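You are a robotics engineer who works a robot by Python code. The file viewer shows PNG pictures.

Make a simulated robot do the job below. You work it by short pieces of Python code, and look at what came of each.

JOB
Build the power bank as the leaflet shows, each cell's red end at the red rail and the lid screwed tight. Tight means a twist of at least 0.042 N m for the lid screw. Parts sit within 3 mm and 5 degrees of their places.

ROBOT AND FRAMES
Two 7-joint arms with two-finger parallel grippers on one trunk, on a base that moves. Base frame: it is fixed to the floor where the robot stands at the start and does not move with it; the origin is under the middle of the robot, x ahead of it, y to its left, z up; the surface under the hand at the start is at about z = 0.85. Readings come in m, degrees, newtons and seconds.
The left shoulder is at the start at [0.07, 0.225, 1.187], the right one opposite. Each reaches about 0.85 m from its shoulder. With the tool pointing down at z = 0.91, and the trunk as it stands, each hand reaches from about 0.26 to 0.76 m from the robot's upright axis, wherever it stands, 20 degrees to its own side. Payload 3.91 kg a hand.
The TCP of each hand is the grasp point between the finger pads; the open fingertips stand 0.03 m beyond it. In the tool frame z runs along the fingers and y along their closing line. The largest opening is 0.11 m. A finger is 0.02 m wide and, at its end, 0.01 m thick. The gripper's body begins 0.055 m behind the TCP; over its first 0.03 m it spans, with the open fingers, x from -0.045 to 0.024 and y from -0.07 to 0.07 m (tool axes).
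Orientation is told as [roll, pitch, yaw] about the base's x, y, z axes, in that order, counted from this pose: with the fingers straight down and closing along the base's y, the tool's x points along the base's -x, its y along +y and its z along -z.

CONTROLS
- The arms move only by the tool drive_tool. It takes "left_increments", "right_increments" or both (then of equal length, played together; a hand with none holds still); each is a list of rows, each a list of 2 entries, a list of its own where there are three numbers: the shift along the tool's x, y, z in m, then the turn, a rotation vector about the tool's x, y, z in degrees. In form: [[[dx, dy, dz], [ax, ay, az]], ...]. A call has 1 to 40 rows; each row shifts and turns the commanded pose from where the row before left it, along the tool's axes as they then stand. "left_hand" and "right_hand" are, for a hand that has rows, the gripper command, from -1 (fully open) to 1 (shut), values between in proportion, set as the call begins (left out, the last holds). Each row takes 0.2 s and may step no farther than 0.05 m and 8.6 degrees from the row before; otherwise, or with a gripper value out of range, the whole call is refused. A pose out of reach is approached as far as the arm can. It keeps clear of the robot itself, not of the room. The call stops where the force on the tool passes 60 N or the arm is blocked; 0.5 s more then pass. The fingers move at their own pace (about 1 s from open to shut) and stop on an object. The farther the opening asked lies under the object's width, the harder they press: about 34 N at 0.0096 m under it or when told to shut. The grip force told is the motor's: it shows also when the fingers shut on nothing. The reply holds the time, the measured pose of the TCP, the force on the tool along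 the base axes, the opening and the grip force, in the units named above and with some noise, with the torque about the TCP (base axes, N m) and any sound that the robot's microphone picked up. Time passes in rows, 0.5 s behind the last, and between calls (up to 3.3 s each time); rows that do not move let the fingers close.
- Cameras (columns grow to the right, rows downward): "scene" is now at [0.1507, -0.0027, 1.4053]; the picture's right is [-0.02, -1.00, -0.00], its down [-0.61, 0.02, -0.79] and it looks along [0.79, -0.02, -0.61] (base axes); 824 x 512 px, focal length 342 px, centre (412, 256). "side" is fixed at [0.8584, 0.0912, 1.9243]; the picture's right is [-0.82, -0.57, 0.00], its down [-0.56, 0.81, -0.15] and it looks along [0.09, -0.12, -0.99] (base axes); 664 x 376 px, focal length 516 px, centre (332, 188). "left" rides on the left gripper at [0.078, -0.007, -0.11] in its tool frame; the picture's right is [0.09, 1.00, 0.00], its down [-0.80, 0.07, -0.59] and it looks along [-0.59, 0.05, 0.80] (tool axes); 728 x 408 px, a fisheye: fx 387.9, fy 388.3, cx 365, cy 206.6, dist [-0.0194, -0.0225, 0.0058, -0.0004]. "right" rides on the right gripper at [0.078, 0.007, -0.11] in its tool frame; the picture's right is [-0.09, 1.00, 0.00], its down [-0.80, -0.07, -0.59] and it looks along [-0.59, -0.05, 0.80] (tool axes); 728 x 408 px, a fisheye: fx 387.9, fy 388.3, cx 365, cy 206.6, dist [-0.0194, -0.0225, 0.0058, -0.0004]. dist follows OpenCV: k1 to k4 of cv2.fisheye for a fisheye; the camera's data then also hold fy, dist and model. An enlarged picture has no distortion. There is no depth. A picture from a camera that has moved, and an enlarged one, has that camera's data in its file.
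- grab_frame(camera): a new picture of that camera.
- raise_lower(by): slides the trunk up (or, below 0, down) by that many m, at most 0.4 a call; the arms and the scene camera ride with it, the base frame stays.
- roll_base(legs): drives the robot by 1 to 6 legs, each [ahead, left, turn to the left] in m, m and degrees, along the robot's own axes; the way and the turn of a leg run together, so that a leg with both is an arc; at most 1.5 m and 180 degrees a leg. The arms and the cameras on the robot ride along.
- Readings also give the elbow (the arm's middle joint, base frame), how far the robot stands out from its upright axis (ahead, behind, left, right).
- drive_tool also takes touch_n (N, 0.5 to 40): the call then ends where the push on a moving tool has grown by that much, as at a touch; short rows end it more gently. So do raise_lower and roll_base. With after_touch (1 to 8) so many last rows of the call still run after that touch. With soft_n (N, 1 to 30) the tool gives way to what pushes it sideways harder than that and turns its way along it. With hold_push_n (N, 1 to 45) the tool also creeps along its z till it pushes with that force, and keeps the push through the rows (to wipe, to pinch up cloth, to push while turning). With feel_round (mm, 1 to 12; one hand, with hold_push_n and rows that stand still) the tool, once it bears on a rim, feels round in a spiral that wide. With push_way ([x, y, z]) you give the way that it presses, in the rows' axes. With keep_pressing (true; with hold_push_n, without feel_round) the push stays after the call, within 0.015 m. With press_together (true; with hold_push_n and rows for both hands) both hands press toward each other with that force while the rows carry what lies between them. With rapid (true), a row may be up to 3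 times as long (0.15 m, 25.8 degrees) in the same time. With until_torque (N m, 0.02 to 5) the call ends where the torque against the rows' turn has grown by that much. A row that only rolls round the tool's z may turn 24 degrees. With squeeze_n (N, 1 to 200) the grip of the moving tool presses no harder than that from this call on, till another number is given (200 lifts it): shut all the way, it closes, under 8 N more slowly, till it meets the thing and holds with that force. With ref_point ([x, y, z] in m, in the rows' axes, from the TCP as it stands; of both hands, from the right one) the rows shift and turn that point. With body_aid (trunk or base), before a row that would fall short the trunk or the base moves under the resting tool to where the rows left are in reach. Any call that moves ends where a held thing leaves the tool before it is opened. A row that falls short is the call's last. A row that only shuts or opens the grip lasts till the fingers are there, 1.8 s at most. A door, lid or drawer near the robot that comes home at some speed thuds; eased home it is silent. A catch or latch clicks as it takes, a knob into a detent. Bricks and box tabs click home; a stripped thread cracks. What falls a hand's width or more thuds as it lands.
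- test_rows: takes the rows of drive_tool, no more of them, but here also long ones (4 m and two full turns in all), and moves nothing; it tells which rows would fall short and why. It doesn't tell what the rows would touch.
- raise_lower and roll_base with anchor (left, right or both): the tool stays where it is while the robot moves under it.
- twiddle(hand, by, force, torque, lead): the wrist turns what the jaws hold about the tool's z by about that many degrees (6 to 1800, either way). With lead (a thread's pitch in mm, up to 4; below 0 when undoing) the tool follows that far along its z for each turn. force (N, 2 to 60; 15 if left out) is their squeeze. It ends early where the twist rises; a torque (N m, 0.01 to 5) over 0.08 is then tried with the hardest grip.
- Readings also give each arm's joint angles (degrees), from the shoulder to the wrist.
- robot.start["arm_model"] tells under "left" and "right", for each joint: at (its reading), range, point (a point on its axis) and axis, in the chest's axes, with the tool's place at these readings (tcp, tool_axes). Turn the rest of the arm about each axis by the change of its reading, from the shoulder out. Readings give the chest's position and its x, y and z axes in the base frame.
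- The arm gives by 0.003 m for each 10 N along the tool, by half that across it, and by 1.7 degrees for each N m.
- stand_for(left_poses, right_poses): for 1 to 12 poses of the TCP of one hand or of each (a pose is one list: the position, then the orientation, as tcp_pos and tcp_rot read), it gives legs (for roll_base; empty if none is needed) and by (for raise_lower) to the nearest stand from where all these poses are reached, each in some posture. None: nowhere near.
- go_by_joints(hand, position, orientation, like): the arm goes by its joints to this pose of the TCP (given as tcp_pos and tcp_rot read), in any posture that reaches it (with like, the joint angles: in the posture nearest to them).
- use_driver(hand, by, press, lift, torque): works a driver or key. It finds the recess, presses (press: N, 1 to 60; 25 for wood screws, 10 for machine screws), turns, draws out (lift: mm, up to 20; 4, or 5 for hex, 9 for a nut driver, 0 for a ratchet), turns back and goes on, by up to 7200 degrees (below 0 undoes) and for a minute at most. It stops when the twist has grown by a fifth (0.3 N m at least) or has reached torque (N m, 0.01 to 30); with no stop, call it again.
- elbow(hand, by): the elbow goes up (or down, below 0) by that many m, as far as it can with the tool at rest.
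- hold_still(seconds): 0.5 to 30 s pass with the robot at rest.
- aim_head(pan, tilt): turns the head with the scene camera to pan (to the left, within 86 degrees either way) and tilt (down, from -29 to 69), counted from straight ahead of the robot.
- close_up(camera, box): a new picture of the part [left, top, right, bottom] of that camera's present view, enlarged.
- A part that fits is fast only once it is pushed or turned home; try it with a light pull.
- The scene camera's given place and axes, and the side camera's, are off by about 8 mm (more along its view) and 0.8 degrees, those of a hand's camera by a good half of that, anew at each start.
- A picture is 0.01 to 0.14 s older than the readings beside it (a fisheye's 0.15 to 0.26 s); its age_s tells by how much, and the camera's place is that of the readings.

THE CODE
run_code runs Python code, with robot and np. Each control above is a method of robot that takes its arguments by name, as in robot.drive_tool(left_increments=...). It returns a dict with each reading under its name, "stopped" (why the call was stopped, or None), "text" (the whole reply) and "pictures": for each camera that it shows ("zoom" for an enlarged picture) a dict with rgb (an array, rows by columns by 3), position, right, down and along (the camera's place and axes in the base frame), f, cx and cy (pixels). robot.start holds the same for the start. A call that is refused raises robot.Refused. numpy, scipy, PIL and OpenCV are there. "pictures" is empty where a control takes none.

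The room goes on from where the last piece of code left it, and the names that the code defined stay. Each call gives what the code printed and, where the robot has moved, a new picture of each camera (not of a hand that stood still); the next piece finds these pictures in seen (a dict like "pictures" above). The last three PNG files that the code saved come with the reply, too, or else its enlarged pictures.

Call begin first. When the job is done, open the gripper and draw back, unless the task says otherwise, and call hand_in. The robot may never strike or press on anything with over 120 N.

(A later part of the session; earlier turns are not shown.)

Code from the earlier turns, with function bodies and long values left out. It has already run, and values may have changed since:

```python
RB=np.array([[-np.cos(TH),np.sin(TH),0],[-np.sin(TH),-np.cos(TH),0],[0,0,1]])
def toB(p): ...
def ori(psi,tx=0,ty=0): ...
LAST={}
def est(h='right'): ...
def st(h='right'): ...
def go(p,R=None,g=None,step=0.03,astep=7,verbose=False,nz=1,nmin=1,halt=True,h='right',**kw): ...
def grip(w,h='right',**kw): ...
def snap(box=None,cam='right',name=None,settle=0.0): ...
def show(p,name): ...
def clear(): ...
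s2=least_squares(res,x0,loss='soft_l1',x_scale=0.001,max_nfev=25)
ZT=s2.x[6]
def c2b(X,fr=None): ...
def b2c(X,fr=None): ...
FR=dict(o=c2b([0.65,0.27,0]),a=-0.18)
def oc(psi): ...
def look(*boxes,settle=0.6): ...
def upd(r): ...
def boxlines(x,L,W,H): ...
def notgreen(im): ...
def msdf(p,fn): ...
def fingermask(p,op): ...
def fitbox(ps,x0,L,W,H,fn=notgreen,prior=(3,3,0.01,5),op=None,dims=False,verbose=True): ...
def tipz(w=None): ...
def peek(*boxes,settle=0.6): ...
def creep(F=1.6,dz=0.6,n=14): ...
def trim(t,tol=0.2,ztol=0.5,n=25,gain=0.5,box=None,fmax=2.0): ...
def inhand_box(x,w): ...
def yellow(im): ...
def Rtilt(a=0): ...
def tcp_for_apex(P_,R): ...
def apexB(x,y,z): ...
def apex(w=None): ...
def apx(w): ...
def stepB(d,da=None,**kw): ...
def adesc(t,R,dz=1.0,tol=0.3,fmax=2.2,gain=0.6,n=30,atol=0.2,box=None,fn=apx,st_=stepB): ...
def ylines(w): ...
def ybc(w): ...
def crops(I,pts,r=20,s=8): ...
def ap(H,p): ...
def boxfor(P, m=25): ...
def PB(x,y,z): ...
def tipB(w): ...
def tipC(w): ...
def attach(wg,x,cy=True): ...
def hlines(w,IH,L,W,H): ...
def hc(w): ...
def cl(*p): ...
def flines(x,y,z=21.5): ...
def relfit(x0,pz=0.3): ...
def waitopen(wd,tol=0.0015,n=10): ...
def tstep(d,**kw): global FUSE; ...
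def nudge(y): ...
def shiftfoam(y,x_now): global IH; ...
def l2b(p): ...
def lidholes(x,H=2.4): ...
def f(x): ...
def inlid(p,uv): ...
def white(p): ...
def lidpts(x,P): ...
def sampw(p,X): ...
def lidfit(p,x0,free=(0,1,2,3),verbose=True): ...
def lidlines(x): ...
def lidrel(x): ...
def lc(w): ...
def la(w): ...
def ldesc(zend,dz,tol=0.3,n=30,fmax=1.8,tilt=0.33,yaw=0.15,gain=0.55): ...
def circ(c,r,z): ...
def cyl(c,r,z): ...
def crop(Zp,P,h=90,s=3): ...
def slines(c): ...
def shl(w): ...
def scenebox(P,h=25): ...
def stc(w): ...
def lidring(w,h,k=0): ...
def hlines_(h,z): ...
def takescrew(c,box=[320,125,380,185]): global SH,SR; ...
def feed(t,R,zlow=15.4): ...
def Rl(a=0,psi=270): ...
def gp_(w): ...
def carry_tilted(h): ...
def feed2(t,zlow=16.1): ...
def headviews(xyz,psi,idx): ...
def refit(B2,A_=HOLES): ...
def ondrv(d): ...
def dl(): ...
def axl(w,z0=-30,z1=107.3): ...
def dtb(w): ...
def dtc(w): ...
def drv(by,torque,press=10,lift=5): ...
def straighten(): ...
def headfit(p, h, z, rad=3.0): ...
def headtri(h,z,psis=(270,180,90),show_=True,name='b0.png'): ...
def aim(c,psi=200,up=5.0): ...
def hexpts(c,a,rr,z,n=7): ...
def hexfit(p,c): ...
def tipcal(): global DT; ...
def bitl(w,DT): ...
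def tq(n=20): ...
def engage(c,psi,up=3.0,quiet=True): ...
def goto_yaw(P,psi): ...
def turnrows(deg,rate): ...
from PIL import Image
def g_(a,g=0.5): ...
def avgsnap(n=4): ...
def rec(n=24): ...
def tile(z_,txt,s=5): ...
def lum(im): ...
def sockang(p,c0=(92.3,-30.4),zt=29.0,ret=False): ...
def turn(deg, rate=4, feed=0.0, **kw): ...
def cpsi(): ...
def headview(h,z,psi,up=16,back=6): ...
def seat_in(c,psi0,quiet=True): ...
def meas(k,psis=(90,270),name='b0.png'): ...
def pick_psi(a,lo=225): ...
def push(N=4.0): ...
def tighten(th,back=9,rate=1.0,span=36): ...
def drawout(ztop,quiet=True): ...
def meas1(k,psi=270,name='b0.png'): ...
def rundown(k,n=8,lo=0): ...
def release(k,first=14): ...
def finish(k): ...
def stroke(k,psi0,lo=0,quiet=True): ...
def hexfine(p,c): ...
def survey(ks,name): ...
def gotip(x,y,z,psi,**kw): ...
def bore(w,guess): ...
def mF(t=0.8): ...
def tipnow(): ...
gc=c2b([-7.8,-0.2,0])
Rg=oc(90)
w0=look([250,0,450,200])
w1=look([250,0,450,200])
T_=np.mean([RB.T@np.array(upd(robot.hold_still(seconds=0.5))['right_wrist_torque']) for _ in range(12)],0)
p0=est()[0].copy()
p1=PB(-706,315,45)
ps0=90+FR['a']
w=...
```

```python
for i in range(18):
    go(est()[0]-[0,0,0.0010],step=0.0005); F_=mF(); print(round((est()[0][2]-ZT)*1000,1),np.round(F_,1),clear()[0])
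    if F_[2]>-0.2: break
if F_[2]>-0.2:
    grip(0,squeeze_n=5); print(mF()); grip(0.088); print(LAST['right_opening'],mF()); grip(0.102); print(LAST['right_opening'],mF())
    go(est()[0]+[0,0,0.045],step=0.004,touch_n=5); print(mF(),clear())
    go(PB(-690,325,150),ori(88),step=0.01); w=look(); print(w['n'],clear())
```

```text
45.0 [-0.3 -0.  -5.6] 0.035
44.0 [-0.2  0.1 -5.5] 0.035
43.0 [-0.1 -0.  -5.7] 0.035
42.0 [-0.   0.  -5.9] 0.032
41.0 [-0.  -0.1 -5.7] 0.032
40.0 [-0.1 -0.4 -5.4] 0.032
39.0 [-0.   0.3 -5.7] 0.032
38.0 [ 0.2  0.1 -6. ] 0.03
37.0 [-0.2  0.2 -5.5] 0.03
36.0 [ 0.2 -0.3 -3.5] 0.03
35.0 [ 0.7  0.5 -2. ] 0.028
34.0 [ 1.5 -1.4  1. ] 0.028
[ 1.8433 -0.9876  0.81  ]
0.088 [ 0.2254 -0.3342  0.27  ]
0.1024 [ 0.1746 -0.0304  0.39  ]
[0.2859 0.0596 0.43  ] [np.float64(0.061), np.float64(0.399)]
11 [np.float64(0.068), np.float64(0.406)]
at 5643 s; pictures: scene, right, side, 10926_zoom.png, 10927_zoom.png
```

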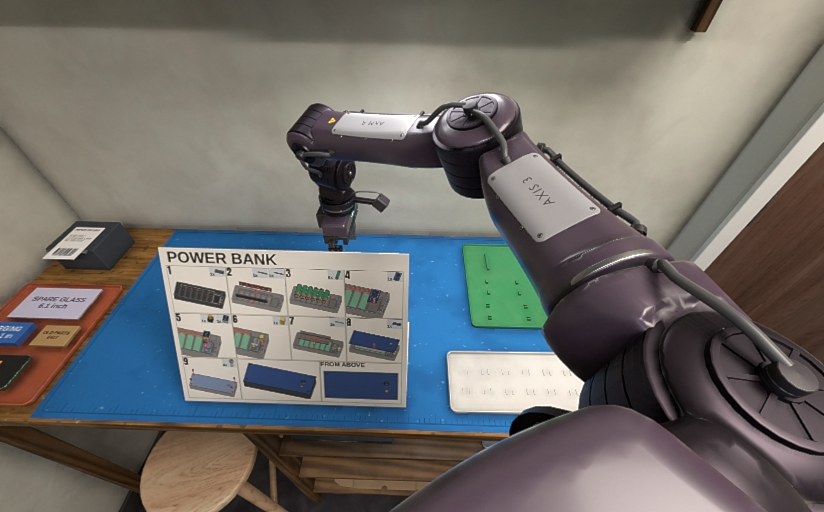

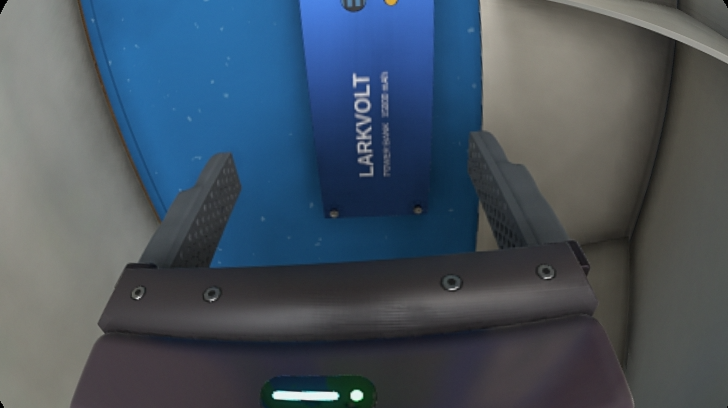

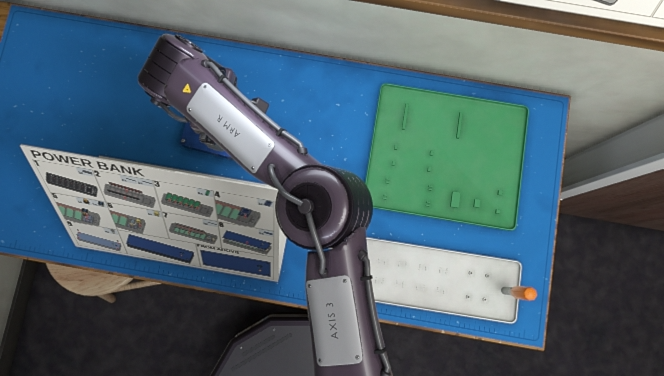

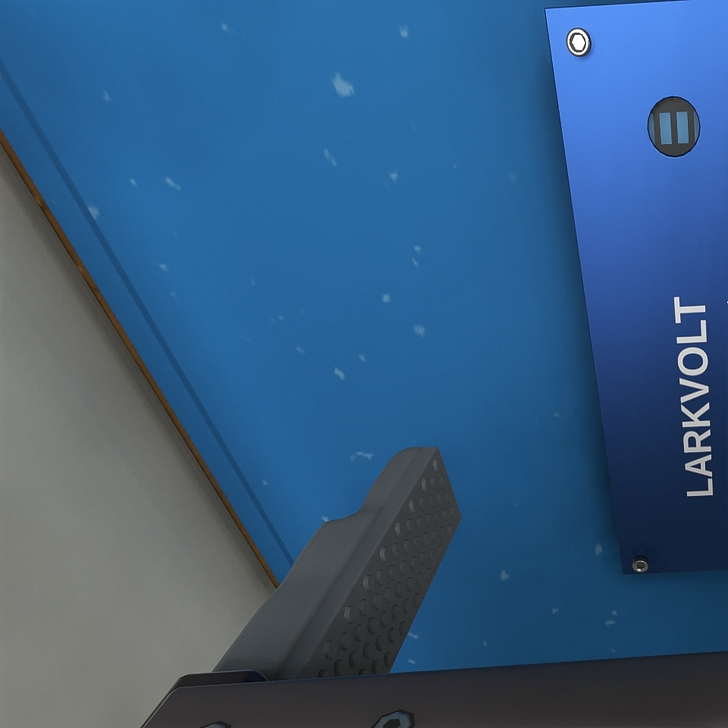

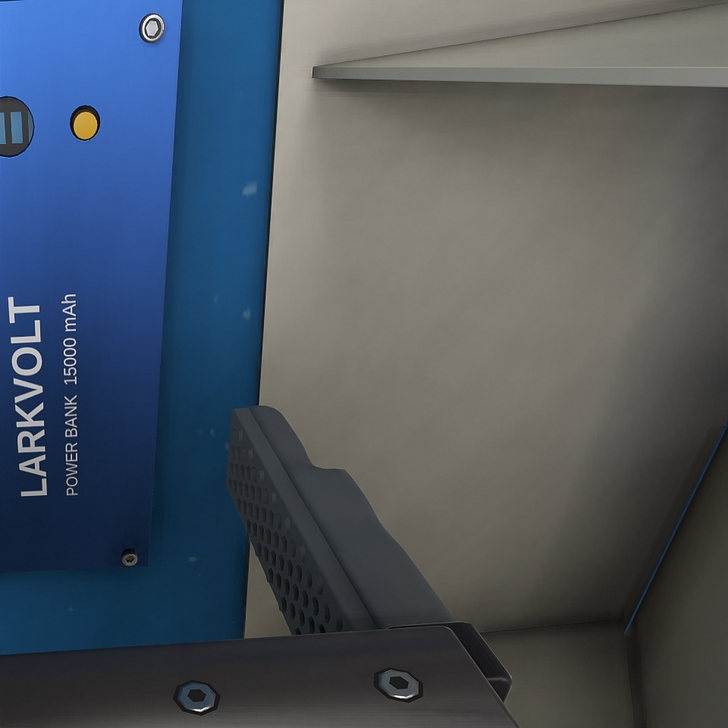

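```python
go(PB(-560,330,130),ori(90),step=0.015); grip(0.110,squeeze_n=200); go(PB(-500,320,70),ori(88),step=0.015); w=look()
print(w['n'],clear())
pz=snap(boxfor(PB(-640,311,22),90)); show(pz,'b0.png')
go(PB(-480,320,200),ori(90),step=0.02); go(PB(-380,250,260),ori(90),step=0.02); st(); print(clear())
s1=robot.close_up(camera='side',box=[150,80,320,200])['pictures']['zoom']['rgb']
s2=robot.close_up(camera='scene',box=[150,240,415,412])['pictures']['zoom']['rgb']
Image.fromarray(s1).save('b1.png'); Image.fromarray(s2).save('b2.png')
```

```text
41 [np.float64(0.097), np.float64(0.312)]
R p [-419.9  277.8 1088.9] rd [0. 0. 0.] rot [ 0.  -0.1 90.1] F [ 0.8 -0.2  0.5] open 109.8 grip 0.0 q [ 144   75 -146  101  -84   11   60]
    ['right hand out of reach, approached as far as the arm can: row 5 (row 5: joint 3, 5 at its end (1 is at the shoulder); short by 0.016 m and 0.0 degrees)']
Traceback (most recent call last):
  File "code257", line 4, in <module>
    go(PB(-480,320,200),ori(90),step=0.02); go(PB(-380,250,260),ori(90),step=0.02); st(); print(clear())
                                            ~~^^^^^^^^^^^^^^^^^^^^^^^^^^^^^^^^^^^^
  File "code23", line 47, in go
    if bad(r) and halt: raise Halt(r['stopped'])
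                        ^^^^^^^^^^^^^^^^^^^^^^^^
Halt: None
at 5653 s; pictures: scene, right, side, b0.png
```

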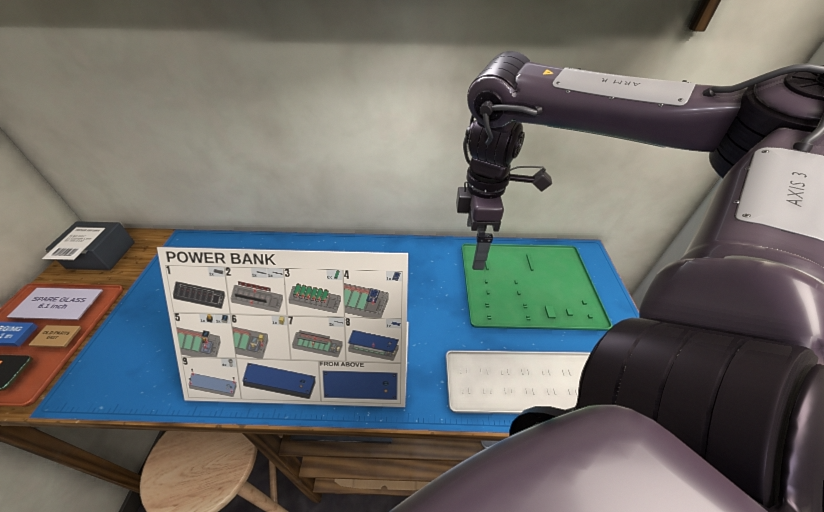

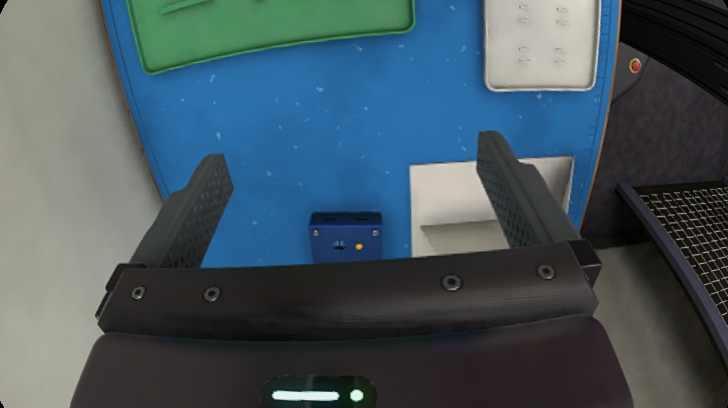

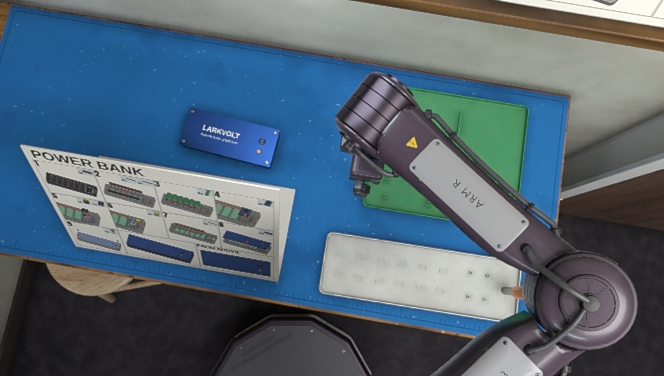

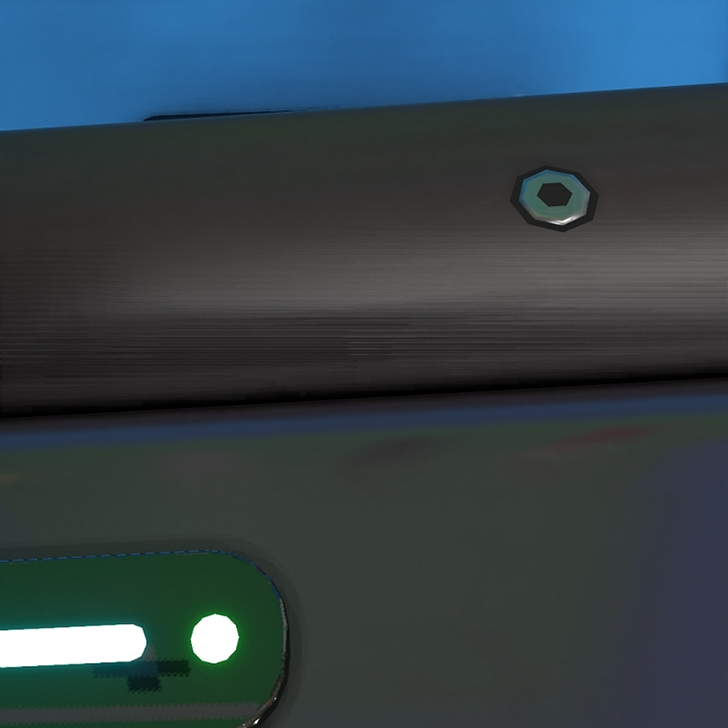

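```python
print(mF(), clear(), toB(LAST['right_elbow']))
s0=robot.close_up(camera='right',box=[295,185,400,275])['pictures']['zoom']['rgb']
s1=robot.close_up(camera='side',box=[160,85,310,190])['pictures']['zoom']['rgb']
s2=robot.close_up(camera='scene',box=[150,240,415,412])['pictures']['zoom']['rgb']
Image.fromarray(g_(s0,0.7)).save('b0.png'); Image.fromarray(s1).save('b1.png'); Image.fromarray(s2).save('b2.png')
```

```text
[-0.0844 -0.1033  0.19  ] [np.float64(0.09), np.float64(0.317)] [-0.1907  0.1002  1.3791]
at 5653 s; pictures: scene, side, b0.png, b1.png, b2.png
```

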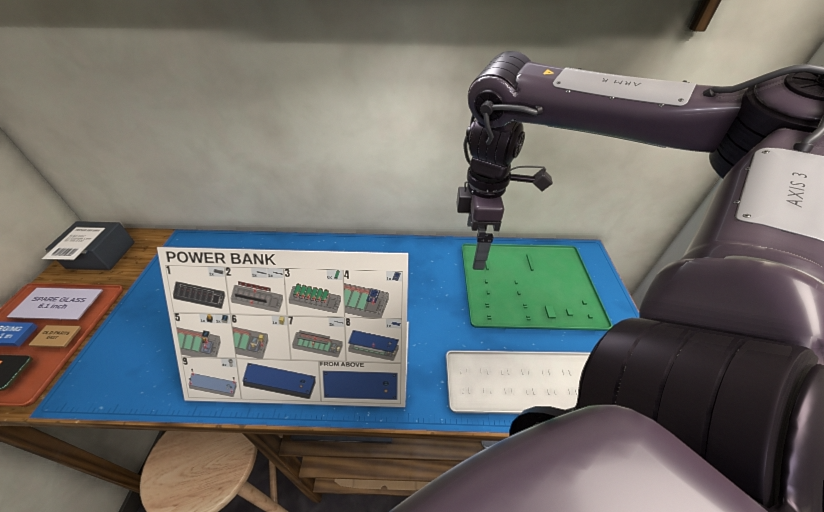

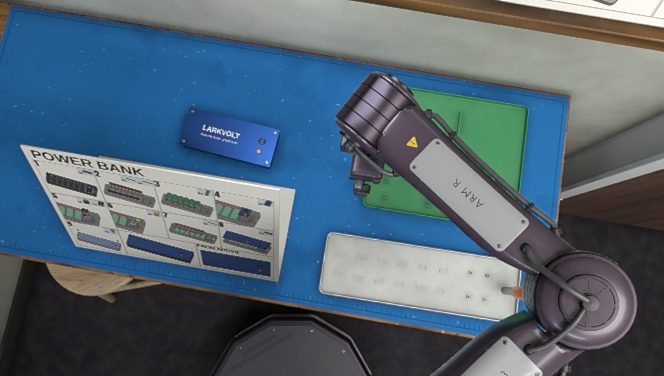

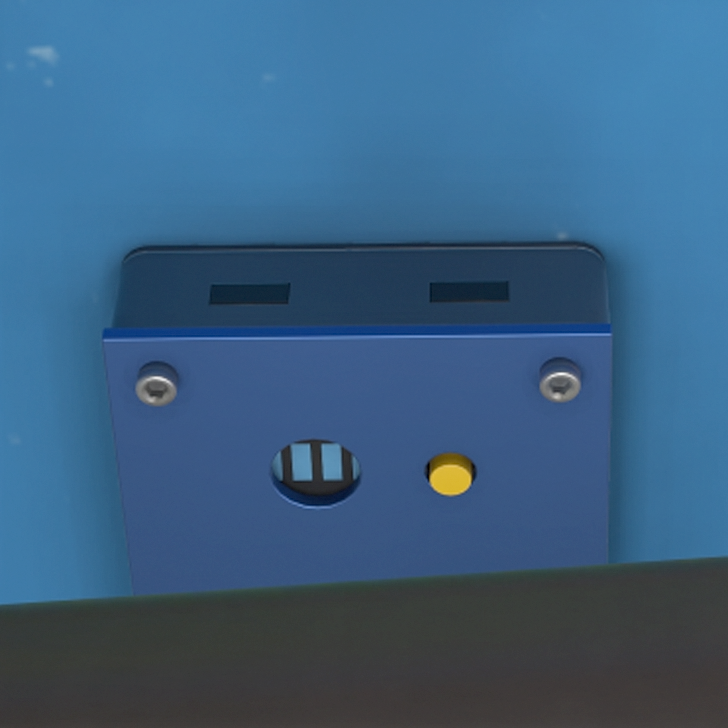

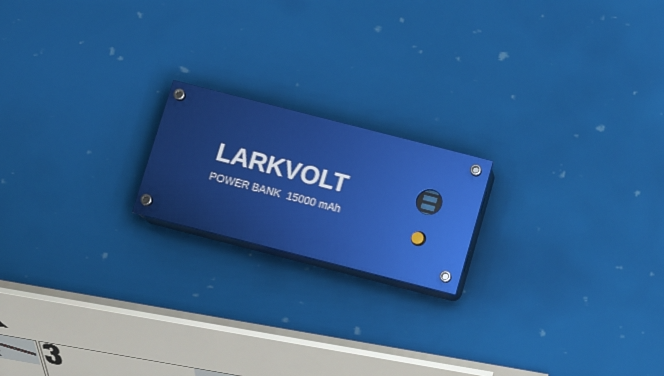

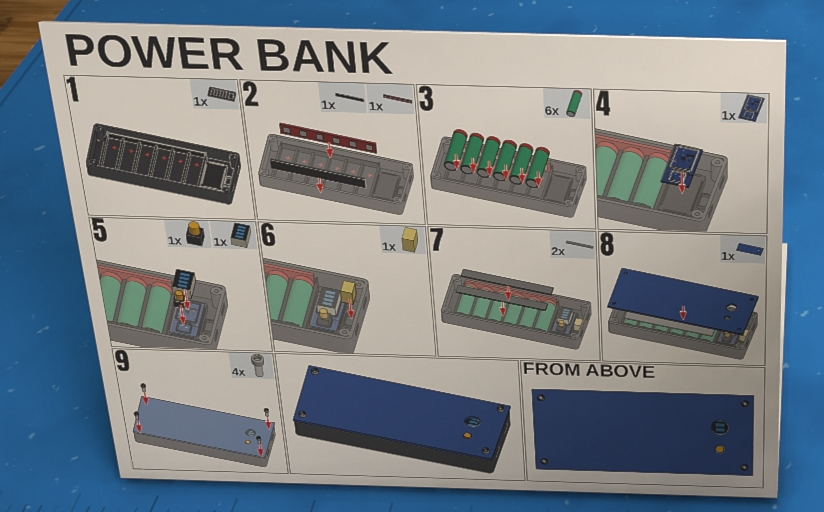

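Request:
hand_in()

```text
Handed in.
```

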